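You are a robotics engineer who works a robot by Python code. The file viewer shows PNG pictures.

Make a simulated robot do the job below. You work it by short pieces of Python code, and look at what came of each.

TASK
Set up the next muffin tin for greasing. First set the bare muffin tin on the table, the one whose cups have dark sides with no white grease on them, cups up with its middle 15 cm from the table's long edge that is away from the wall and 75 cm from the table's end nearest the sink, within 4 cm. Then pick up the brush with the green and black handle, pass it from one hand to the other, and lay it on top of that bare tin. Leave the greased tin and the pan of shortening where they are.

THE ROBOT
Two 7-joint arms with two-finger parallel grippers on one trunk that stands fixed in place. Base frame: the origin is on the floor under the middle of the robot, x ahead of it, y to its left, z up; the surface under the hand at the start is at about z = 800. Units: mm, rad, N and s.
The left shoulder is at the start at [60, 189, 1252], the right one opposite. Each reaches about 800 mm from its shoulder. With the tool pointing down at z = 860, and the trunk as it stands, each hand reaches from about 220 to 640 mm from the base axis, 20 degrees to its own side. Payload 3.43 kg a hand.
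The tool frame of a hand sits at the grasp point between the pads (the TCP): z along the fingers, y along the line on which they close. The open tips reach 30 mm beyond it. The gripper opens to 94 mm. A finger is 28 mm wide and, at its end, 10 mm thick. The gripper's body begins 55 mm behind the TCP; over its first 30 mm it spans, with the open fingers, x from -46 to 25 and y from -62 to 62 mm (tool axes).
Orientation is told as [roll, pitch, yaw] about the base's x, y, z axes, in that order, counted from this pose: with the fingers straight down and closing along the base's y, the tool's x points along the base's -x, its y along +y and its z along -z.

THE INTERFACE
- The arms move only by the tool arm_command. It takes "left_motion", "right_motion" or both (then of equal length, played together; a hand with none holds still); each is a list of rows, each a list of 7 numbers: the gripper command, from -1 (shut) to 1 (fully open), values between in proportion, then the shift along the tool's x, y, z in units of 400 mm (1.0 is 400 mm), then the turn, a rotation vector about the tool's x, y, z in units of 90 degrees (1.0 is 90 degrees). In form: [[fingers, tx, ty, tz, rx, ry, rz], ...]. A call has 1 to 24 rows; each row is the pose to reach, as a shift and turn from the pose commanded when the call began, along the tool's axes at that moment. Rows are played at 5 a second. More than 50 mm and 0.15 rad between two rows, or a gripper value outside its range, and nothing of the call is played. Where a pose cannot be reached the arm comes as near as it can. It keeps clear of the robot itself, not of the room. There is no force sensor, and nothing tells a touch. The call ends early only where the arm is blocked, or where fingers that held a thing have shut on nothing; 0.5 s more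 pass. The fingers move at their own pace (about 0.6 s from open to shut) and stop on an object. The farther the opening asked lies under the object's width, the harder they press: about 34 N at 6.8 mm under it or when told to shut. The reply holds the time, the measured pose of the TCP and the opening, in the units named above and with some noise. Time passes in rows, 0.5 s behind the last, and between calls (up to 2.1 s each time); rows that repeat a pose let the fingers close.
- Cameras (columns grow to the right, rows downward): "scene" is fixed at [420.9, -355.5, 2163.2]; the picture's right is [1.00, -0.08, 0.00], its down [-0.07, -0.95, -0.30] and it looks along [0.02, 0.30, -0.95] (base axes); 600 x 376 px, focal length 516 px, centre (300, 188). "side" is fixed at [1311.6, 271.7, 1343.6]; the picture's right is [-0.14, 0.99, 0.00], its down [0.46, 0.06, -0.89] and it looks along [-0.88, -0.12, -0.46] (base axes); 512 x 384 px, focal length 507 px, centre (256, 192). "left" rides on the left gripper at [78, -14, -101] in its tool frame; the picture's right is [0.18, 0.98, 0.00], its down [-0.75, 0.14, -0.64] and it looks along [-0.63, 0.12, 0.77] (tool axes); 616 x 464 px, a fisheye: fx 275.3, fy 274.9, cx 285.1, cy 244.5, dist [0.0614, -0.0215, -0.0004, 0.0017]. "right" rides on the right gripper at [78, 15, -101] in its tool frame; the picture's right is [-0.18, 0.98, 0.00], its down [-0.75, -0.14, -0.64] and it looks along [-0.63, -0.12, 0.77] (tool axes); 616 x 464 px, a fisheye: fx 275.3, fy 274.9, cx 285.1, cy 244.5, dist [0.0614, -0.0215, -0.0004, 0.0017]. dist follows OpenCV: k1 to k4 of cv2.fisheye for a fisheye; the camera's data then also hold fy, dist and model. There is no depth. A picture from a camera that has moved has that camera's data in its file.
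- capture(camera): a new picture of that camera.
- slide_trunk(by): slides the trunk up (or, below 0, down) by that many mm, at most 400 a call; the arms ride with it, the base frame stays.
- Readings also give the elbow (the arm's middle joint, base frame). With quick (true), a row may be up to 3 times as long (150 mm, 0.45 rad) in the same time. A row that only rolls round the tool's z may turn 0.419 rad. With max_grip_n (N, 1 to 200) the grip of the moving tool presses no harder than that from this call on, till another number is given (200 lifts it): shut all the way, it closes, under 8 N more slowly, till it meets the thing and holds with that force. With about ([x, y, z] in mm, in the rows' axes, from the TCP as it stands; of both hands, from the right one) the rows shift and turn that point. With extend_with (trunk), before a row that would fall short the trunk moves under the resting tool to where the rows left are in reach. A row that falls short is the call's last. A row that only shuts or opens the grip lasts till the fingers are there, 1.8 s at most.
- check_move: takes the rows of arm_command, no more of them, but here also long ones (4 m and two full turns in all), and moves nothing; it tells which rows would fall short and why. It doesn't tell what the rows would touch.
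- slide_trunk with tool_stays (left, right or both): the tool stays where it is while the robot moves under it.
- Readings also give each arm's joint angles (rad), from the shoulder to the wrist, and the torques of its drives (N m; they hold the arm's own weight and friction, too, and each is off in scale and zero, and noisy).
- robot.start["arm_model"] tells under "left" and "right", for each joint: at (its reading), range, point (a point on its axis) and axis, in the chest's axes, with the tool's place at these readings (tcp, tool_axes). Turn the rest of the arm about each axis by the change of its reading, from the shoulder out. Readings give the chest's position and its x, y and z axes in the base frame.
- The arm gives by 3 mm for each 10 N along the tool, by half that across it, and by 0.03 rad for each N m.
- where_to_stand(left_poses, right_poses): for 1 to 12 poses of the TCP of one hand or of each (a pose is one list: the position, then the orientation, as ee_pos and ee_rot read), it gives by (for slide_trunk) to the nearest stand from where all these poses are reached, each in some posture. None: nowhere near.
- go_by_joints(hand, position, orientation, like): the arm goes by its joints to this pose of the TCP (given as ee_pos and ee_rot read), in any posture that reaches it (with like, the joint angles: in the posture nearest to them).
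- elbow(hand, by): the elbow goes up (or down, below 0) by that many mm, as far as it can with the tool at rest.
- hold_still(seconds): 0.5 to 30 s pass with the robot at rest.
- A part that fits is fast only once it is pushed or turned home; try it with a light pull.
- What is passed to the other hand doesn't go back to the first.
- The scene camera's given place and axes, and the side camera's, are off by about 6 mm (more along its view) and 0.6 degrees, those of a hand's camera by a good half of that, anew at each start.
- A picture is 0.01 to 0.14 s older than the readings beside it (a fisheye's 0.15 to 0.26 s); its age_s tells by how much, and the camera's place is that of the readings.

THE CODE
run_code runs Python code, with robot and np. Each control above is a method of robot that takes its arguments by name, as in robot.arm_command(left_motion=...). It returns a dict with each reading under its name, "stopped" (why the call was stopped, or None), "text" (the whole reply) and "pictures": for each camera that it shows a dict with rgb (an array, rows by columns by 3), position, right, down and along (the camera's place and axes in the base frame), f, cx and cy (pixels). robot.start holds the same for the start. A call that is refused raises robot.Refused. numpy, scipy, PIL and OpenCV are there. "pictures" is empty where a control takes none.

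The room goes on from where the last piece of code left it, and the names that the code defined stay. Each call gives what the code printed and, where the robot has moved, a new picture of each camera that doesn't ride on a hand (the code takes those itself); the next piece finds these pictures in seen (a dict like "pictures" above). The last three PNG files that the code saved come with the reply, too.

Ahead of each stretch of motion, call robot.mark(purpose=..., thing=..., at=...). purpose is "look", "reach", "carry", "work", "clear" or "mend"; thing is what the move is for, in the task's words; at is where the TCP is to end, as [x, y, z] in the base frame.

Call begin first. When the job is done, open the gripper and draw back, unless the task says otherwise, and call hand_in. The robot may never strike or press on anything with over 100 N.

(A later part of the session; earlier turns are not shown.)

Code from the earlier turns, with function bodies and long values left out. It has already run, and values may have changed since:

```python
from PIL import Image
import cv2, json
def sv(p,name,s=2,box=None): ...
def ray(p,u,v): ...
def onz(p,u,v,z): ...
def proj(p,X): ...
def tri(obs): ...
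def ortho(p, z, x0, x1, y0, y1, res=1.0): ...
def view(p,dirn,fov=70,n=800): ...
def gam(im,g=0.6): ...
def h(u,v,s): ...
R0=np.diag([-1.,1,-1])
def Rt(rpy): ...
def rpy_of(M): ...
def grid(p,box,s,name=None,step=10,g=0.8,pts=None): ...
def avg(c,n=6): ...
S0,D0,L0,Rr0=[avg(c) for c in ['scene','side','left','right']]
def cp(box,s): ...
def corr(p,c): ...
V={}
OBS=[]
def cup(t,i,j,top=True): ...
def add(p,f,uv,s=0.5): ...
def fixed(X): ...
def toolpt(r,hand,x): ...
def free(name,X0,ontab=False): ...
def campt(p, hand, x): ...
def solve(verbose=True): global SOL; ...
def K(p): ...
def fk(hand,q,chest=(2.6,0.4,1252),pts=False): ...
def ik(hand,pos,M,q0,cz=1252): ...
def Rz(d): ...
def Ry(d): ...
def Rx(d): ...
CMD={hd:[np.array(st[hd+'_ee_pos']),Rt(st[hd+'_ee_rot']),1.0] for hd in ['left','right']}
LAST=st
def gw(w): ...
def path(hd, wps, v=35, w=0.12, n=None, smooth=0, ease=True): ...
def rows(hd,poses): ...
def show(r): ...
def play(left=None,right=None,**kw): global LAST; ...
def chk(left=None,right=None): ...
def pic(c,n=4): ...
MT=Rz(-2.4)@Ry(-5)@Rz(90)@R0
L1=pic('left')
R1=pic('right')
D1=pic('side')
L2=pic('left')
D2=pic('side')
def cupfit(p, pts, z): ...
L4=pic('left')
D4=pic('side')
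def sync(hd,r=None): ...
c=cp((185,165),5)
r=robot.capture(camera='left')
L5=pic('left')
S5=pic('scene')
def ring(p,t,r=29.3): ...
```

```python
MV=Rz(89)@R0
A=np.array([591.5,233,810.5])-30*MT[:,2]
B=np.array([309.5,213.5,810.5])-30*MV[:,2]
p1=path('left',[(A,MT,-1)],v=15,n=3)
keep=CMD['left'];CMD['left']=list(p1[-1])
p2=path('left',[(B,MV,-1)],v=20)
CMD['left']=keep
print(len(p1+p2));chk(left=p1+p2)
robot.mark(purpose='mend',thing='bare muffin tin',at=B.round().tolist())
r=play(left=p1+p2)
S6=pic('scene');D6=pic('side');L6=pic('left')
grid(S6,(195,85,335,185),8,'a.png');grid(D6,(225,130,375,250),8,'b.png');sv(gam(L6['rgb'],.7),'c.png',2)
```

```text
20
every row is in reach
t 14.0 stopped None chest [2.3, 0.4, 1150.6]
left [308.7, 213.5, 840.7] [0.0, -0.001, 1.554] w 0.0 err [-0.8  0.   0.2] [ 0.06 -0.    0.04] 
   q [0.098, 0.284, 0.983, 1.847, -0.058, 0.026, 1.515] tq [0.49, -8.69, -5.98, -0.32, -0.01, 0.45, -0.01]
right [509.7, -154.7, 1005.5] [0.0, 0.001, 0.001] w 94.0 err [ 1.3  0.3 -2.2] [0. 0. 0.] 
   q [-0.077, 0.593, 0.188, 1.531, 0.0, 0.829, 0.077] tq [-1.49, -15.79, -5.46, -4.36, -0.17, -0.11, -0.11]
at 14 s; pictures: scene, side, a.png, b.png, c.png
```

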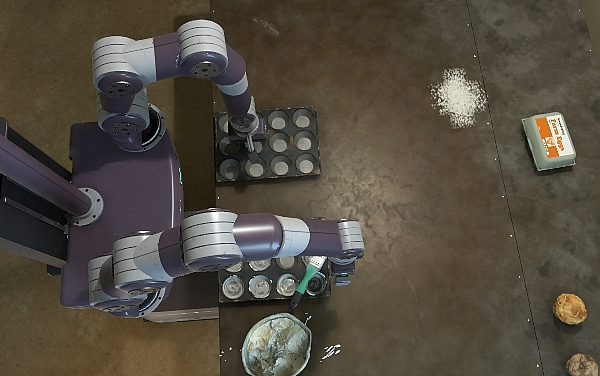

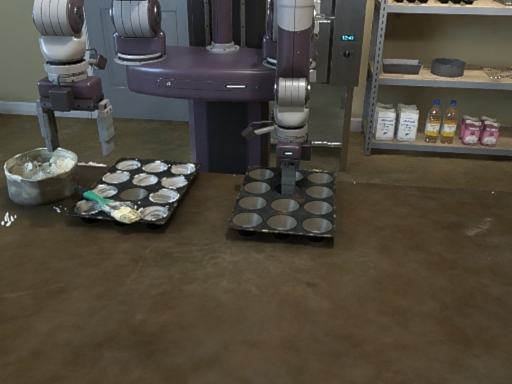

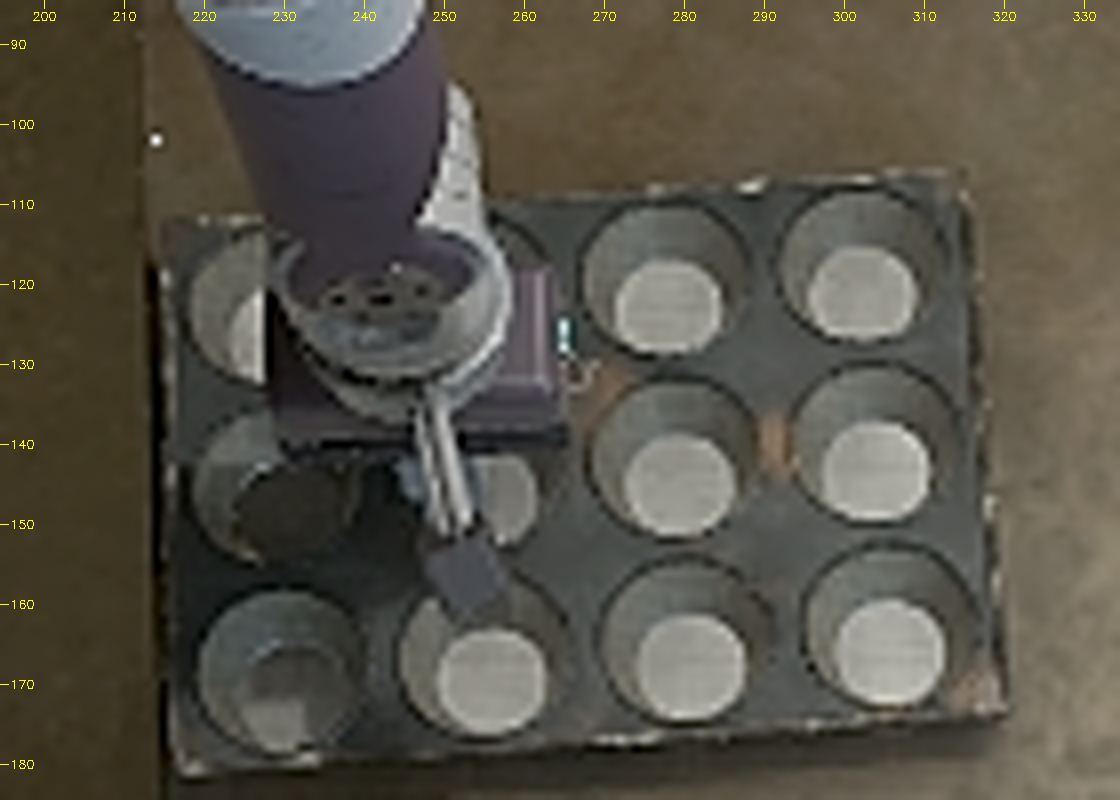

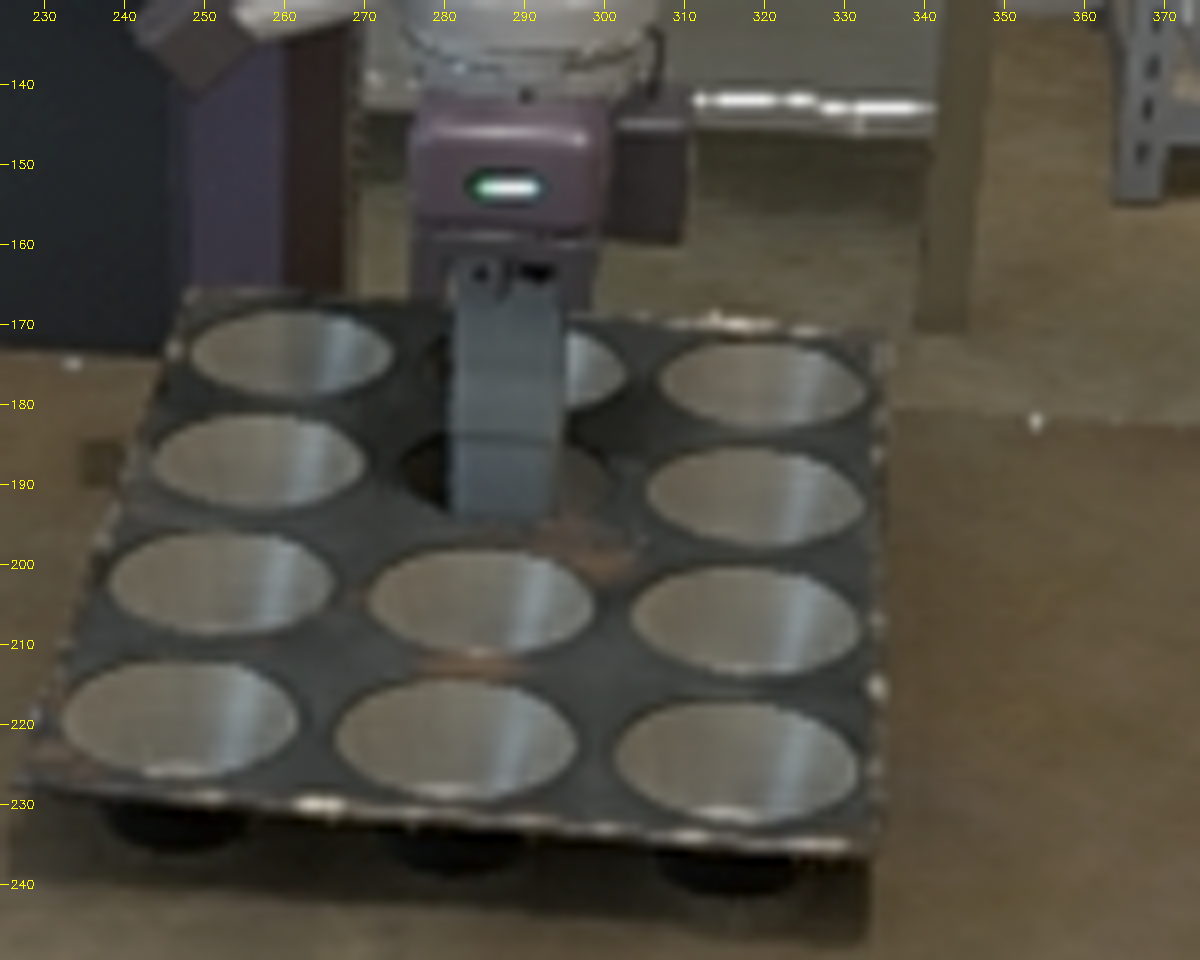

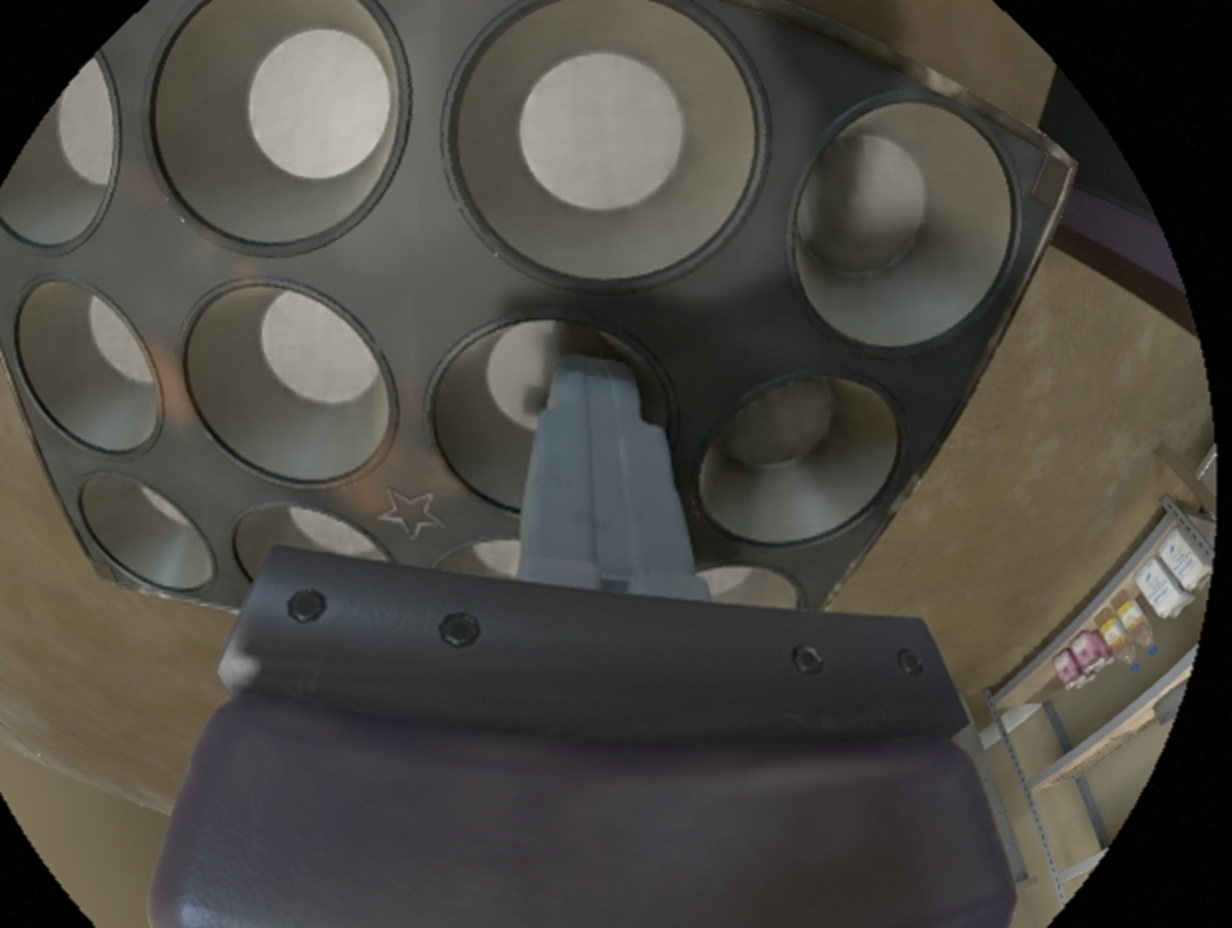

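```python
V['tin2']=(np.array([352,214,0.]),None)
c=cp((195,85),8)
for (i,j),uv in {(2,2):(665,276),(3,2):(863,264),(2,1):(676,457),(3,1):(876,442),(0,0):(283,670),(2,0):(688,639),(3,0):(890,625)}.items(): add(S6,cup('tin2',i,j),c(*uv))
c=cp((225,130),8)
for (i,j),uv in {(0,0):(292,353),(0,2):(763,385),(1,0):(259,461),(1,2):(755,497),(2,0):(221,582),(2,1):(482,602),(2,2):(746,620),(3,0):(179,718),(3,1):(456,739),(3,2):(737,762)}.items(): add(D6,cup('tin2',i,j),c(*uv))
cR=cp((150,20),6);cR0=cp((180,0),7);cD=cp((65,175),12);cS=lambda u,v:cp((280,235),8)(u-1080,v)
add(S0,free('hole',0),cS(1187,541));add(S0,free('spot',0),cS(1247,99));add(D1,free('spot',0),cD(890,331))
f=free('gb',[410,-203,840]);add(R1,f,cR(360,196));add(Rr0,f,cR0(350,358));add(S0,f,cS(1241,463));add(D1,f,cD(255,198),1)
f=free('gf',[440,-140,840]);add(R1,f,cR(840,360));add(Rr0,f,cR0(762,503));add(S0,f,cS(1350,246));add(D1,f,cD(520,335),1)
solve()
Image.fromarray(gam(ortho(K(R1),836,340,540,-290,-30,.25))).save('a.png')
# pan rim
for z in [860,870,880,890]:
    a=np.array([onz(K(S0),*h(u,v,3),z)[:2] for u,v in [(850,938),(935,1000),(727,1060),(770,972),(930,1090)]])
    b=np.array([onz(K(R1),*h(u,v,2),z)[:2] for u,v in [(275,60),(250,170),(222,226),(130,247),(250,5)]])
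    print(z,a.tolist().__repr__()[:0],a.round().tolist(),b.round().tolist())
```

```text
scene [-0.54 -4.7   1.31  0.29 -0.71  0.23] +- [3.83 4.55 3.15 0.19 0.16 0.11]
side [ 0.38  0.21  1.34 -0.23  0.41 -0.07] +- [2.11 2.32 1.91 0.1  0.12 0.08]
left [-4.24  1.43 -0.13 -0.14  0.03  0.01] +- [0.56 1.18 1.47 0.13 0.1  0.1 ]
right [-0.03 -5.   -1.26  0.23 -0.04 -0.4 ] +- [0.6  1.23 1.58 0.14 0.12 0.09]
tin0 [622.08 233.84  -2.44] +- [0.69 0.59 0.12]
tg [69.95 68.61 28.13] +- [0.17 0.17 0.61]
tab [799.61 200.63 968.29  -0.04] +- [1.94 2.33 4.24 0.18]
led [  7.94 -48.5  -86.58] +- [1.26 1.92 4.61]
cr1 [207.15 364.4 ] +- [0.96 0.82]
cr2 [340.99 244.2 ] +- [0.69 0.58]
cr3 [212.51 679.39] +- [1.35 1.71]
gcup [ 385.92 -115.5   827.31] +- [1.02 0.84 2.15]
hole [ 395.83 -231.36  845.8 ] +- [0.92 1.15 4.15]
spot [425.13 -90.79 829.67] +- [0.74 0.6  2.11]
tin1 [627.37 231.56  -2.26] +- [0.83 0.65 0.15]
tipz [1.29] +- [1.74]
dL2 [-2.18  0.08  3.96] +- [0.89 0.72 0.8 ]
dL4 [ 6.06  0.15 -5.3 ] +- [1.   0.75 0.8 ]
dL1 [ 0.43  0.08 -0.78] +- [0.55 0.47 0.61]
dR1 [-0.46  0.22 -0.31] +- [0.43 0.49 0.68]
tin2 [353.98 212.57  -0.51] +- [0.76 0.6  0.22]
gb [ 413.23 -206.99  840.77] +- [0.8  0.8  2.89]
gf [ 454.18 -142.13  841.55] +- [0.69 0.55 2.84]
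rms 0.46529927184323633 big [] 154
860  [[369.0, -255.0], [435.0, -309.0], [264.0, -342.0], [302.0, -277.0], [425.0, -378.0]] [[373.0, -259.0], [416.0, -288.0], [436.0, -314.0], [424.0, -376.0], [343.0, -263.0]]
870  [[370.0, -255.0], [435.0, -309.0], [266.0, -342.0], [303.0, -277.0], [425.0, -377.0]] [[375.0, -254.0], [416.0, -282.0], [435.0, -307.0], [424.0, -366.0], [346.0, -258.0]]
880  [[370.0, -256.0], [434.0, -310.0], [267.0, -342.0], [304.0, -278.0], [425.0, -377.0]] [[377.0, -249.0], [417.0, -276.0], [435.0, -300.0], [424.0, -357.0], [350.0, -253.0]]
890  [[370.0, -257.0], [434.0, -310.0], [268.0, -342.0], [305.0, -278.0], [425.0, -377.0]] [[379.0, -244.0], [417.0, -270.0], [434.0, -293.0], [424.0, -347.0], [353.0, -248.0]]
at 14 s; pictures: a.png
```

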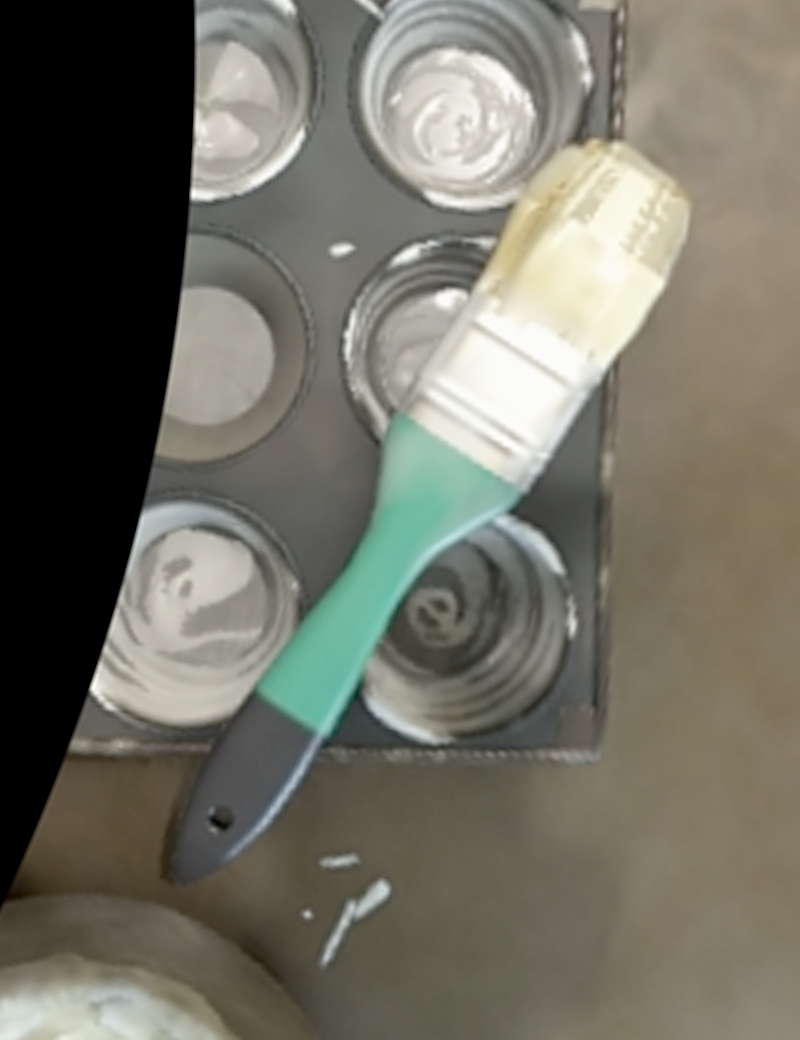

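```python
V['dL6']=(np.zeros(3),np.array([6,1,.7]))
for (i,j),pts in {(2,0):[(157,125),(190,207),(274,243),(365,195),(399,100),(380,20)],(1,0):[(457,130),(500,235),(612,280),(715,235),(757,140),(735,55),(480,50)],
 (3,1):[(21,335),(45,410),(117,451),(158,395),(125,315),(63,281)],(0,0):[(798,225),(830,315),(893,345),(975,305),(1012,215),(985,135),(915,102),(835,135)],
 (0,1):[(700,480),(772,542),(860,510),(896,440),(820,376),(740,410)],(2,1):[(187,370),(220,450),(305,482),(390,405),(350,320),(268,285)]}.items():
    add(L6,(lambda f:lambda v:f(v)-v['dL6'])(cup('tin2',i,j)),cupfit(L6,pts,827),1.0)
V['tipz']=(np.array([0.]),np.array([.3]))
solve(False);print({k:SOL[k] for k in ['tab','tg','tin2','gb','gf','hole','gcup','dL6','right']})
def strip(p,o,hd,z,s0=-15,s1=235,w=45,res=.2):
    u=np.array([np.cos(np.radians(hd)),np.sin(np.radians(hd)),0]);n=np.array([-u[1],u[0],0])
    Sg,Ng=np.meshgrid(np.arange(s0,s1,res),np.arange(w,-w,-res))
    X=np.array([*o[:2],z])+Sg[...,None]*u+Ng[...,None]*n
    uv=proj(K(p),X).astype(np.float32);im=gam(cv2.remap(p['rgb'],uv[...,0],uv[...,1],cv2.INTER_CUBIC),.8).copy()
    for s in range(0,s1,10):
        x=int((s-s0)/res)
        for nn in [-20,-10,0,10,20]: cv2.circle(im,(x,int((w-nn)/res)),1 if nn else 2,(255,0,0),-1)
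        cv2.putText(im,str(s),(x-10,12),0,.4,(255,255,0),1)
    return im
tail=np.array([384.5,-251.5])
Image.fromarray(np.vstack([strip(R1,tail,57,835),strip(Rr0,tail,57,835),strip(S0,tail,57,835)])).save('a.png')
TH=38
def ML(hd,th=TH): return Rz(hd)@Ry(th)@R0
print(ML(90))
q=np.array([0.1,.4,.7,1.5,0.5,.5,1.2])
for name,gp,M in [('hand',[420,36,930],ML(90)),('hand',[390,36,920],ML(90)),('stand',[390,79,975],ML(90)),('mid',[370,130,900],ML(90)),('lay',[354,211,834],ML(90)),('lay2',[354,270,834],ML(90)),('lay2',[354,270,834],ML(100))]:
    for q0 in [[0.1,.4,.7,1.5,1,.5,.6],[0.1,.4,.7,1.5,-1,.5,2.5],[0.1,.4,.7,1.5,1.5,-.5,0]]:
        q,e,er=ik('left',np.array(gp)-22*M[:,2],M,np.array(q0),1152);print(name,q,round(e,1),round(er,3))
```

```text
[389.36 144.61  29.49] 0.55
[318.49 144.88  30.03] 0.31
[460.58 213.9   29.45] 1.19
[246.92 145.36  29.4 ] 0.51
[247.88 216.09  29.43] 0.37
[390.76 215.24  30.42] 1.74
{'tab': array([798.81, 201.12, 967.59,  -0.06]), 'tg': array([69.9 , 68.62, 28.11]), 'tin2': array([354.03, 212.63,  -0.47]), 'gb': array([ 413.18, -206.8 ,  839.85]), 'gf': array([ 454.1 , -141.99,  840.59]), 'hole': array([ 395.8 , -231.1 ,  845.01]), 'gcup': array([ 385.86, -115.3 ,  826.23]), 'dL6': array([ 0.09, -0.69, -0.76]), 'right': array([-0.04, -5.76, -0.4 ,  0.24, -0.01, -0.38])}
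[[-0.   -1.   -0.  ]
 [-0.79  0.   -0.62]
 [ 0.62  0.   -0.79]]
hand [-0.04  0.37  0.74  1.6   1.11  0.76  0.65] 0.0 0.0
hand [-0.04  0.06  1.33  1.12  0.94  0.87  0.89] 0.0 0.0
hand [-0.04  0.48  0.54  1.74  1.15  0.74  0.59] 0.0 0.0
hand [-0.04  0.3   0.82  1.67  1.19  0.72  0.54] 0.0 0.0
hand [-0.04 -0.08  1.48  1.14  0.97  0.84  0.85] 0.0 0.0
hand [-0.04  0.43  0.61  1.82  1.26  0.7   0.45] 0.0 0.0
stand [0.09 0.2  0.7  1.77 0.99 0.83 0.66] 0.0 0.0
stand [ 0.09 -0.1   1.21  1.39  0.87  0.93  0.84] 0.0 0.0
stand [0.09 0.31 0.51 1.9  1.02 0.8  0.6 ] 0.0 0.0
mid [0.26 0.34 0.84 1.68 1.02 0.77 0.38] 0.0 0.0
mid [0.26 0.   1.41 1.24 0.87 0.9  0.62] 0.0 0.0
mid [0.26 0.48 0.62 1.84 1.08 0.74 0.31] 0.0 0.0
lay [0.5  0.59 0.85 1.51 0.88 0.77 0.24] 0.0 0.0
lay [ 0.52  1.16 -0.21  2.25 -1.94 -0.64  2.97] 11.9 0.056
lay [0.5  0.71 0.63 1.67 0.93 0.73 0.17] 0.0 0.0
lay2 [0.65 0.68 0.75 1.44 0.71 0.85 0.29] 0.0 0.0
lay2 [ 0.67  1.17 -0.21  2.18 -2.08 -0.65  2.97] 21.3 0.105
lay2 [0.65 0.77 0.57 1.58 0.74 0.82 0.25] 0.0 0.0
lay2 [0.68 0.62 0.82 1.48 0.86 0.79 0.27] 0.0 0.0
lay2 [ 0.7   1.17 -0.21  2.23 -1.94 -0.64  2.97] 15.4 0.073
lay2 [0.68 0.73 0.61 1.64 0.9  0.76 0.21] 0.0 0.0
at 14 s; pictures: a.png
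```

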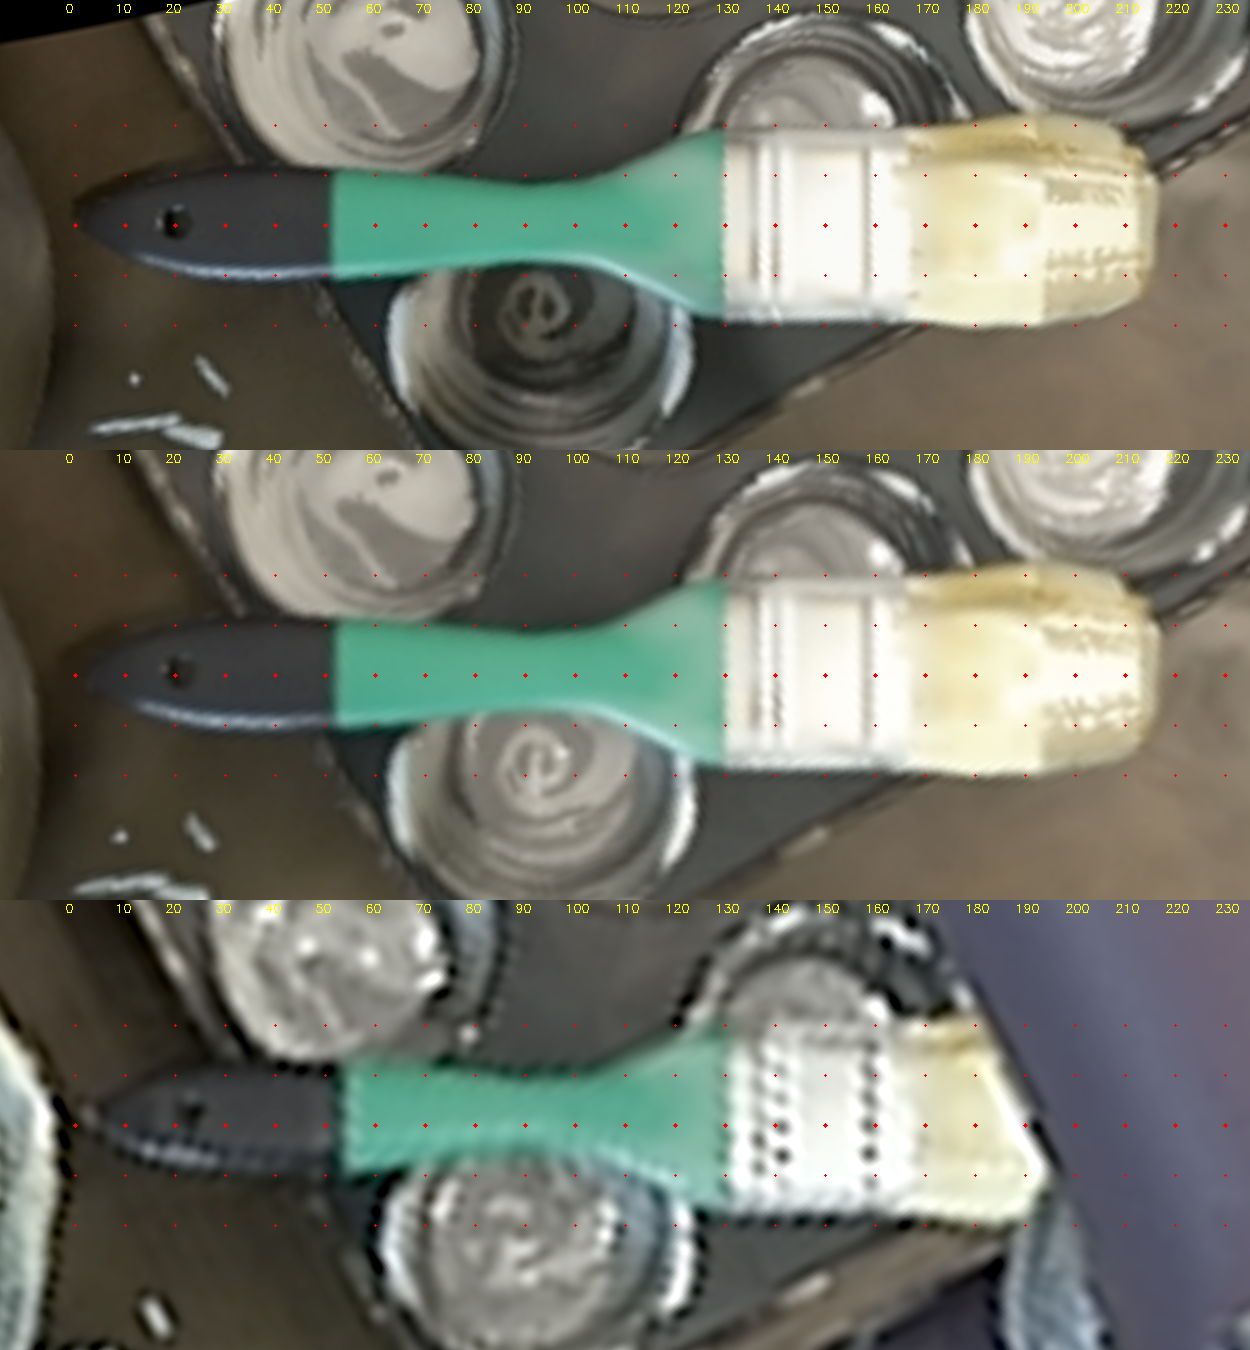

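```python
up=B+[6,0,55]
robot.mark(purpose='clear',thing='bare muffin tin',at=up.round().tolist())
r=play(left=path('left',[(up,MV,-1)],n=3))
MB=Rz(57)@R0;GB=np.array([433.7,-174.9,859.])
MH=ML(90)
HL=np.array([410,40,925.])-22*MH[:,2]
SB=HL-75*MH[:,2]
pr=path('right',[(GB+[0,0,60],MB,gw(46)),(GB+[0,0,28],MB,gw(46))],v=25,smooth=.8)
pl=path('left',[([385,180,955],ML(90,10),gw(40)),(SB,MH,gw(66))],n=len(pr),smooth=1)
print(len(pr));chk(left=pl,right=pr)
```

```text
t 15.1 stopped None chest [1.4, -0.2, 1150.8]
left [315.9, 213.5, 895.6] [0.001, -0.001, 1.554] w 0.0 err [0.4 0.  0.1] [0.06 0.06 0.04] 
   q [0.094, 0.087, 0.951, 1.906, -0.01, 0.199, 1.471] tq [0.38, -8.49, -8.62, -3.05, -0.04, 0.09, 0.02]
right [509.6, -154.5, 1005.6] [0.0, 0.001, 0.001] w 94.0 err [ 1.2  0.5 -2.1] [0. 0. 0.] 
   q [-0.077, 0.604, 0.176, 1.538, 0.0, 0.824, 0.077] tq [-1.39, -15.87, -5.52, -4.27, -0.18, -0.07, -0.11]
12
every row is in reach
at 15 s; pictures: scene, side
```

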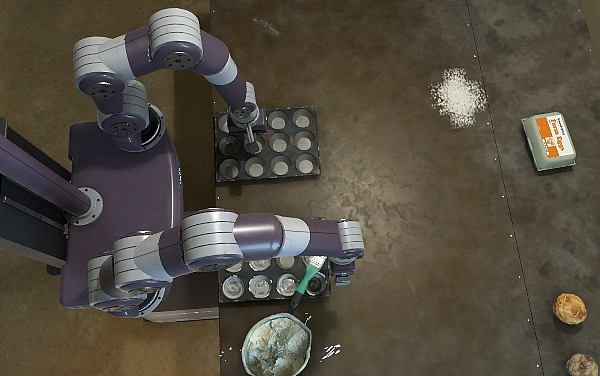

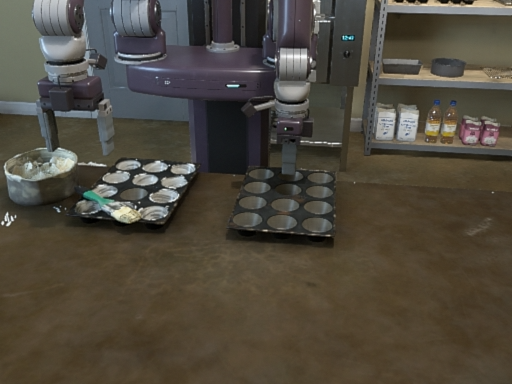

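```python
robot.mark(purpose='reach',thing='brush with the green and black handle',at=GB.round().tolist())
r=play(left=pl,right=pr)
R2=pic('right');D7=pic('side');r7=r
sv(gam(R2['rgb'],.8),'a.png',2)
Image.fromarray(strip(R2,tail,57,835)).save('b.png')
grid(D7,(55,135,195,240),9,'c.png',pts=[proj(K(D7),toolpt(r,'right',[x,y,30])) for x in [-14,14] for y in [-23,23]])
```

```text
t 18.5 stopped None chest [1.5, -0.3, 1150.8]
left [409.1, 99.7, 1002.5] [0.003, 0.662, 1.576] w 65.5 err [-0.9  -0.02  1.06] [0.07 0.14 0.19] 
   q [0.103, 0.131, 0.831, 1.592, 0.897, 0.899, 0.782] tq [0.23, -11.16, -10.17, -4.91, 0.47, 0.47, 0.02]
right [431.1, -174.4, 887.6] [0.005, 0.005, 0.99] w 45.9 err [-2.6  0.5  0.6] [-0.08  0.4  -0.28] 
   q [-0.04, 0.609, 0.417, 1.765, -0.002, 0.353, -0.948] tq [-1.66, -14.22, -4.7, -1.68, -0.18, -0.05, -0.09]
at 19 s; pictures: scene, side, a.png, b.png, c.png
```

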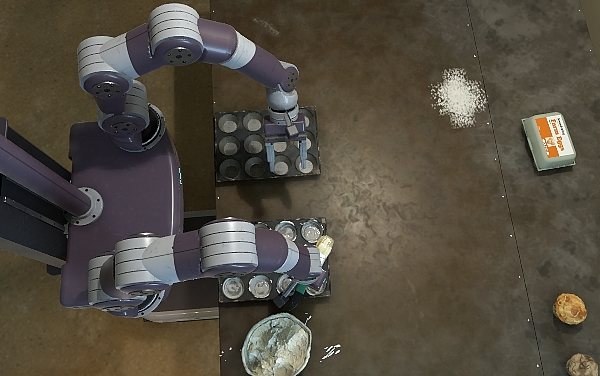

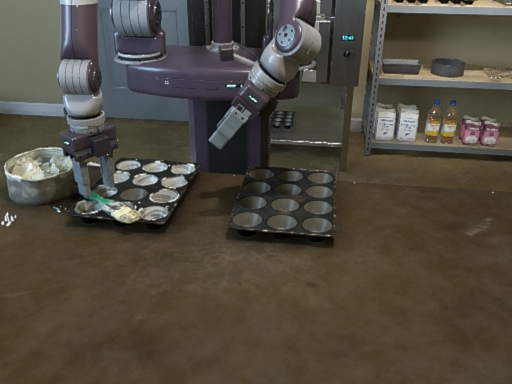

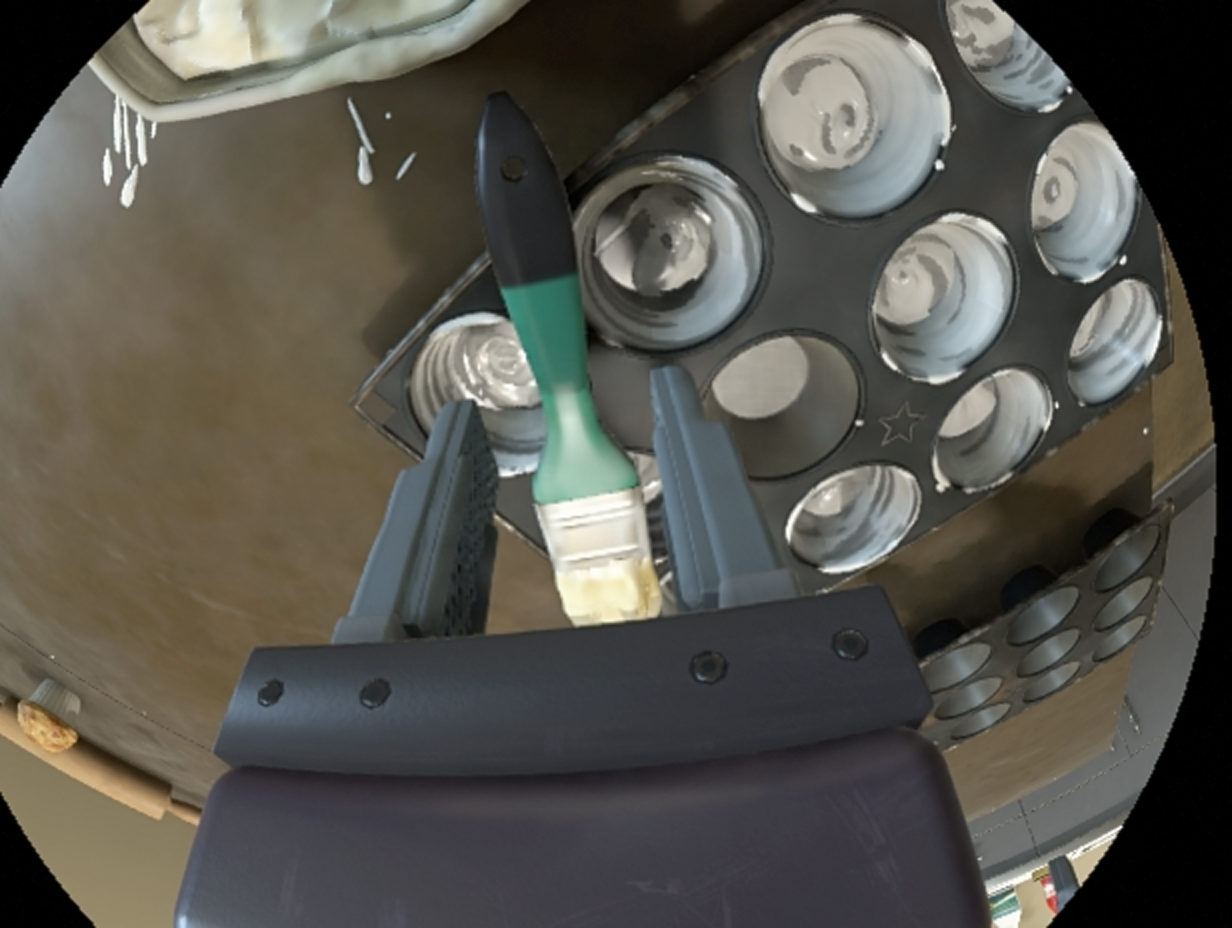

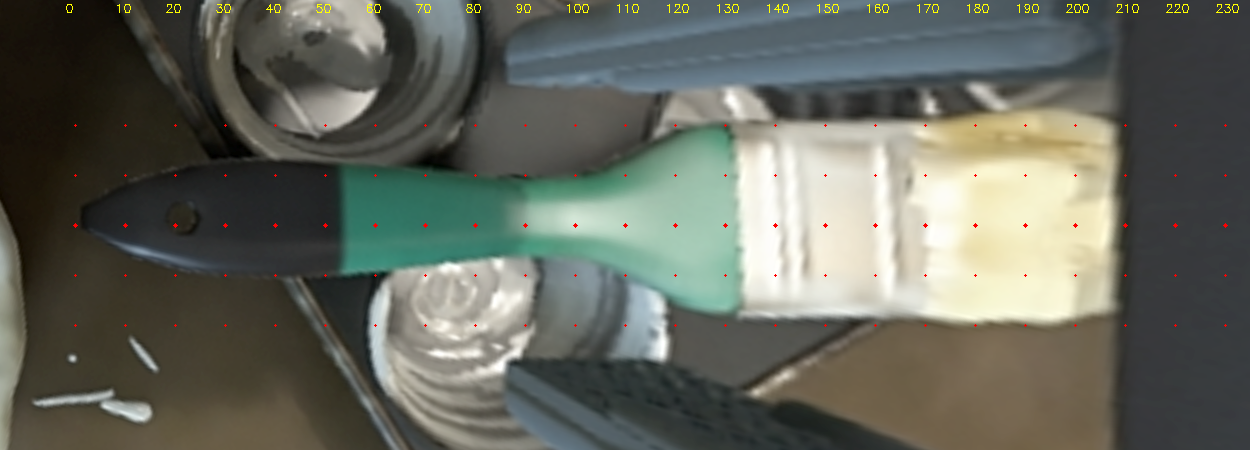

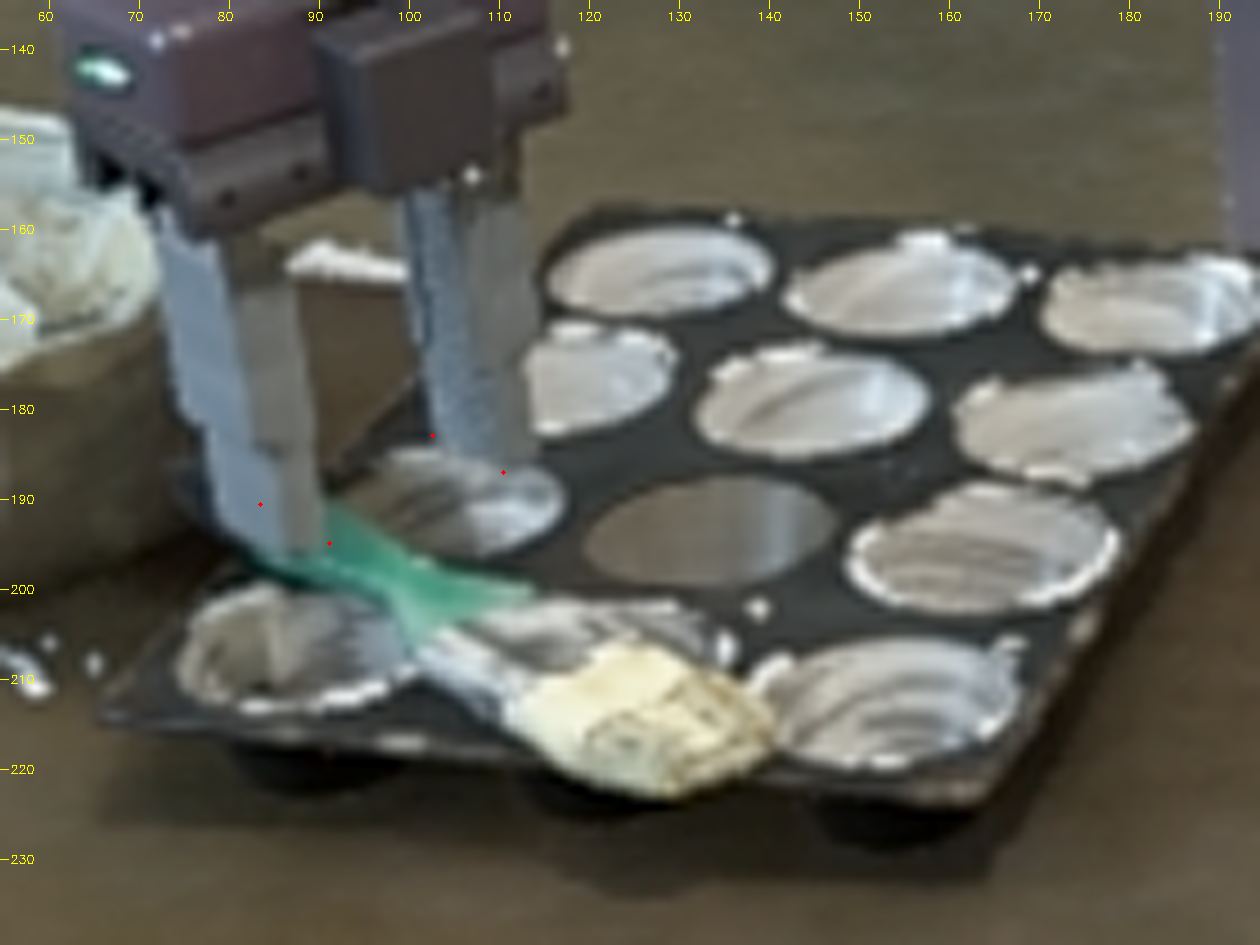

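```python
sync('right')
GB=np.array([432.8,-174.6,859.])
r=play(right=[(GB+[0,0,17],MB,gw(46)),(GB+[0,0,5],MB,gw(42)),(GB,MB,gw(38)),(GB,MB,-1)])
R3=pic('right');D8=pic('side');r8=r
sv(gam(R3['rgb'],.8),'a.png',2)
grid(D8,(55,135,195,240),9,'c.png')
```

```text
t 20.0 stopped None chest [1.7, -0.3, 1150.8]
left [409.2, 99.7, 1002.5] [0.003, 0.662, 1.576] w 65.5 err [-0.8  -0.02  1.06] [0.07 0.14 0.19] 
   q [0.103, 0.131, 0.831, 1.592, 0.895, 0.899, 0.782] tq [0.33, -11.23, -10.35, -4.88, 0.52, 0.44, 0.01]
right [433.6, -176.0, 858.3] [-0.006, -0.002, 0.997] w 19.0 err [ 0.8 -1.4 -0.7] [-0.09 -0.35  0.12] 
   q [-0.04, 0.679, 0.44, 1.721, -0.009, 0.293, -0.951] tq [-1.48, -14.82, -4.52, -1.47, -0.19, -0.06, -0.1]
at 20 s; pictures: scene, side, a.png, c.png
```

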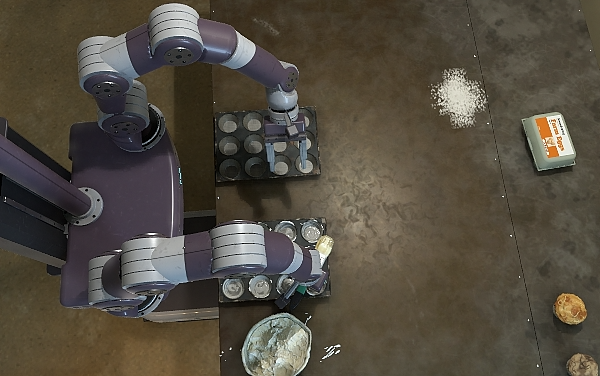

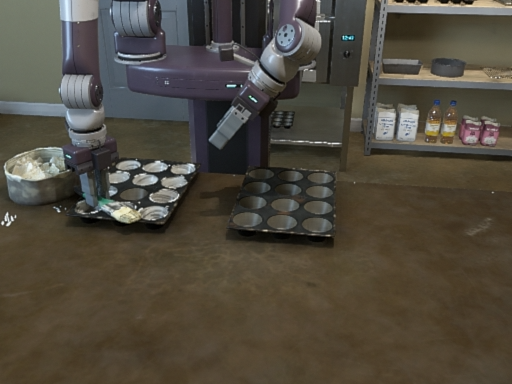

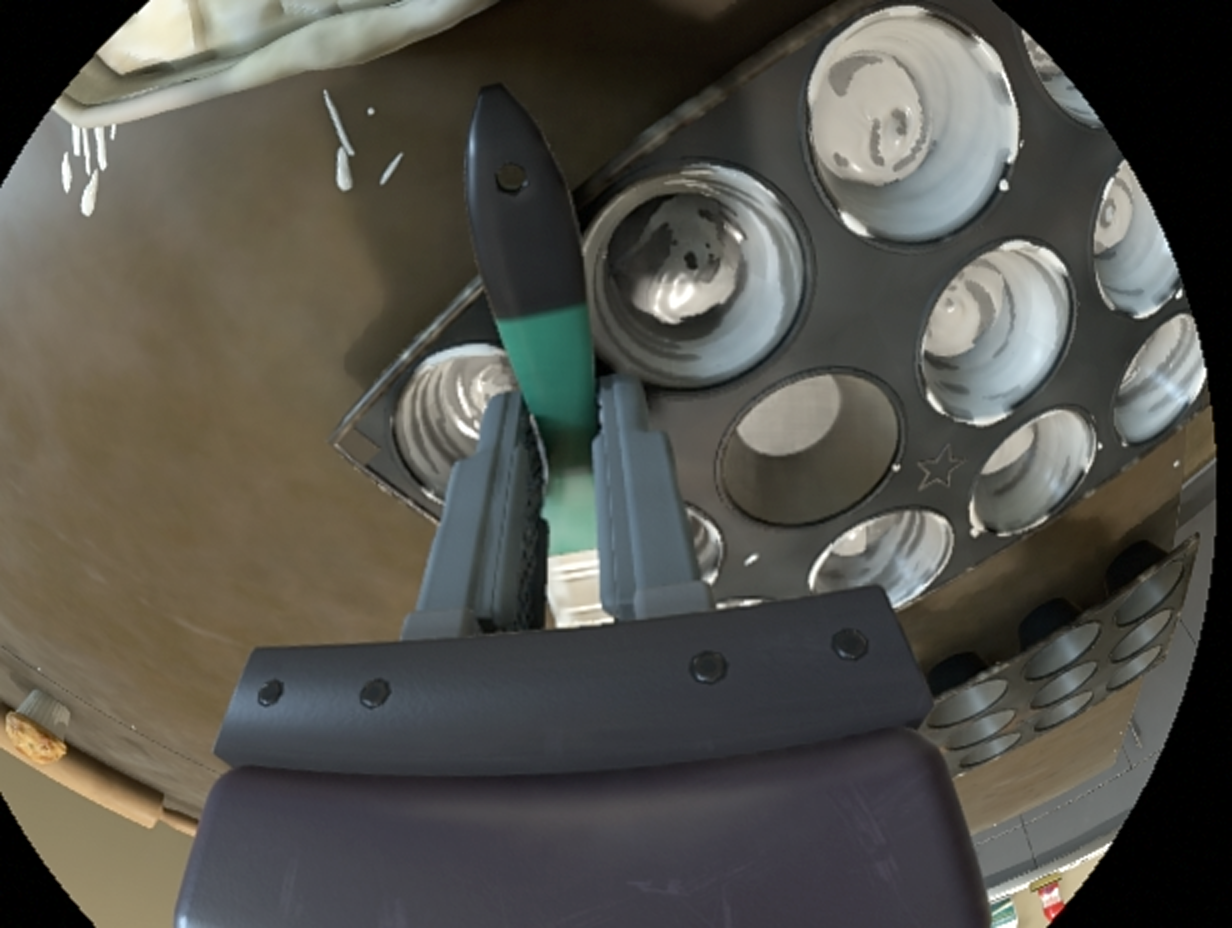

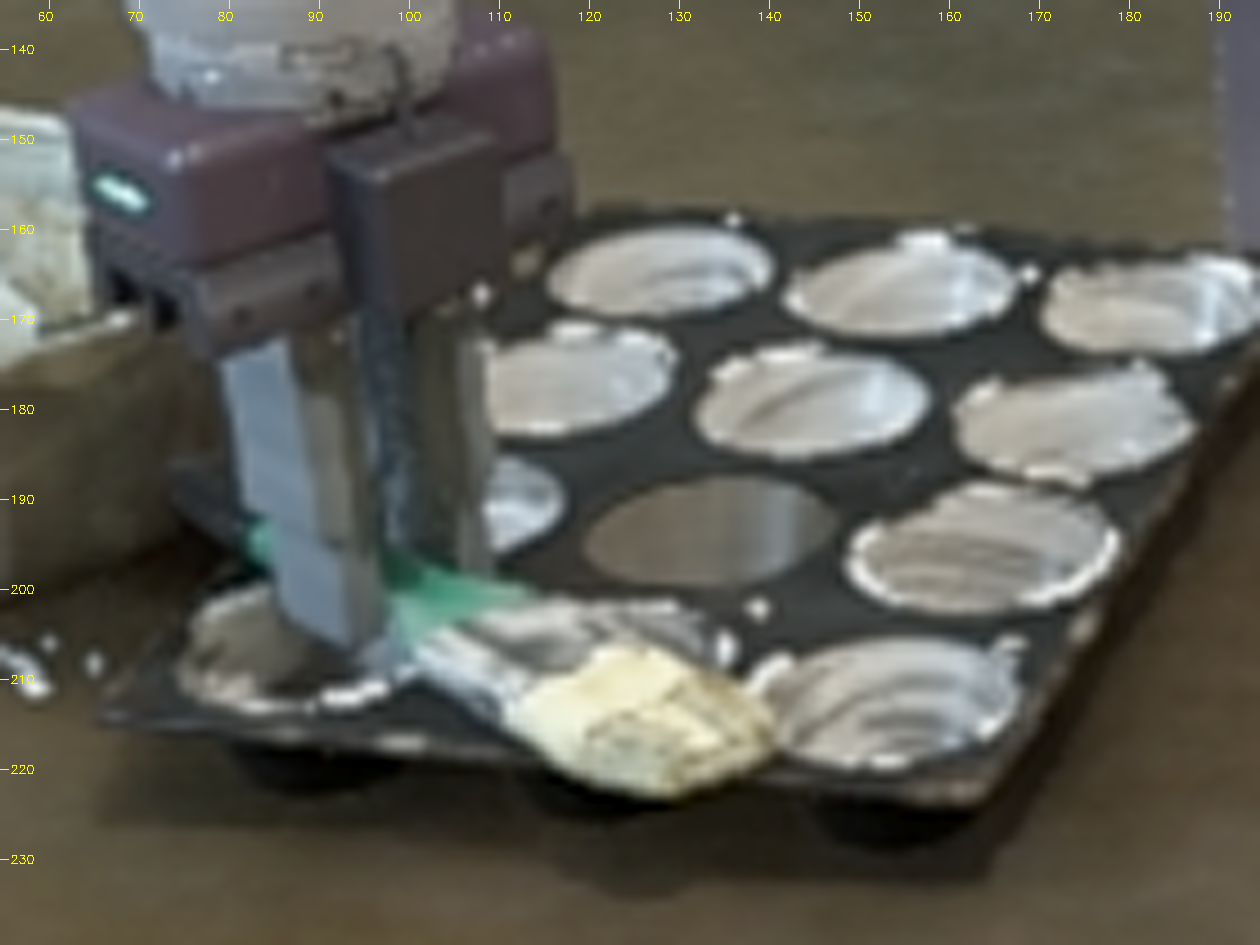

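```python
MR=Rz(90)@R0;HR=np.array([410,-16,948.3])
pr=path('right',[(GB+[4,10,55],MB,-1),(HR,MR,-1)],v=22,w=.1,smooth=1.0)
chk(right=pr)
robot.mark(purpose='carry',thing='brush with the green and black handle',at=HR.round().tolist())
r=play(right=pr)
R4=pic('right');L9=pic('left');D9=pic('side');S9=pic('scene');r9=r
sv(gam(R4['rgb'],.8),'a.png',2);sv(gam(L9['rgb'],.8),'b.png',2)
grid(D9,(120,40,300,190),7,'c.png')
```

```text
every row is in reach
t 23.1 stopped None chest [1.5, 0.2, 1150.8]
left [409.2, 100.2, 1002.4] [0.003, 0.662, 1.576] w 65.5 err [-0.8   0.48  0.96] [0.07 0.14 0.19] 
   q [0.103, 0.133, 0.831, 1.592, 0.895, 0.899, 0.782] tq [0.26, -11.27, -10.37, -4.77, 0.5, 0.47, 0.0]
right [410.5, -17.8, 947.8] [-0.008, 0.004, 1.571] w 19.0 err [ 0.5 -1.8 -0.5] [-0.23 -0.46  0.01] 
   q [-0.461, 0.51, 0.347, 1.751, -0.012, 0.529, -1.101] tq [-1.45, -14.42, -5.0, -3.02, -0.18, -0.07, -0.08]
at 23 s; pictures: scene, side, a.png, b.png, c.png
```

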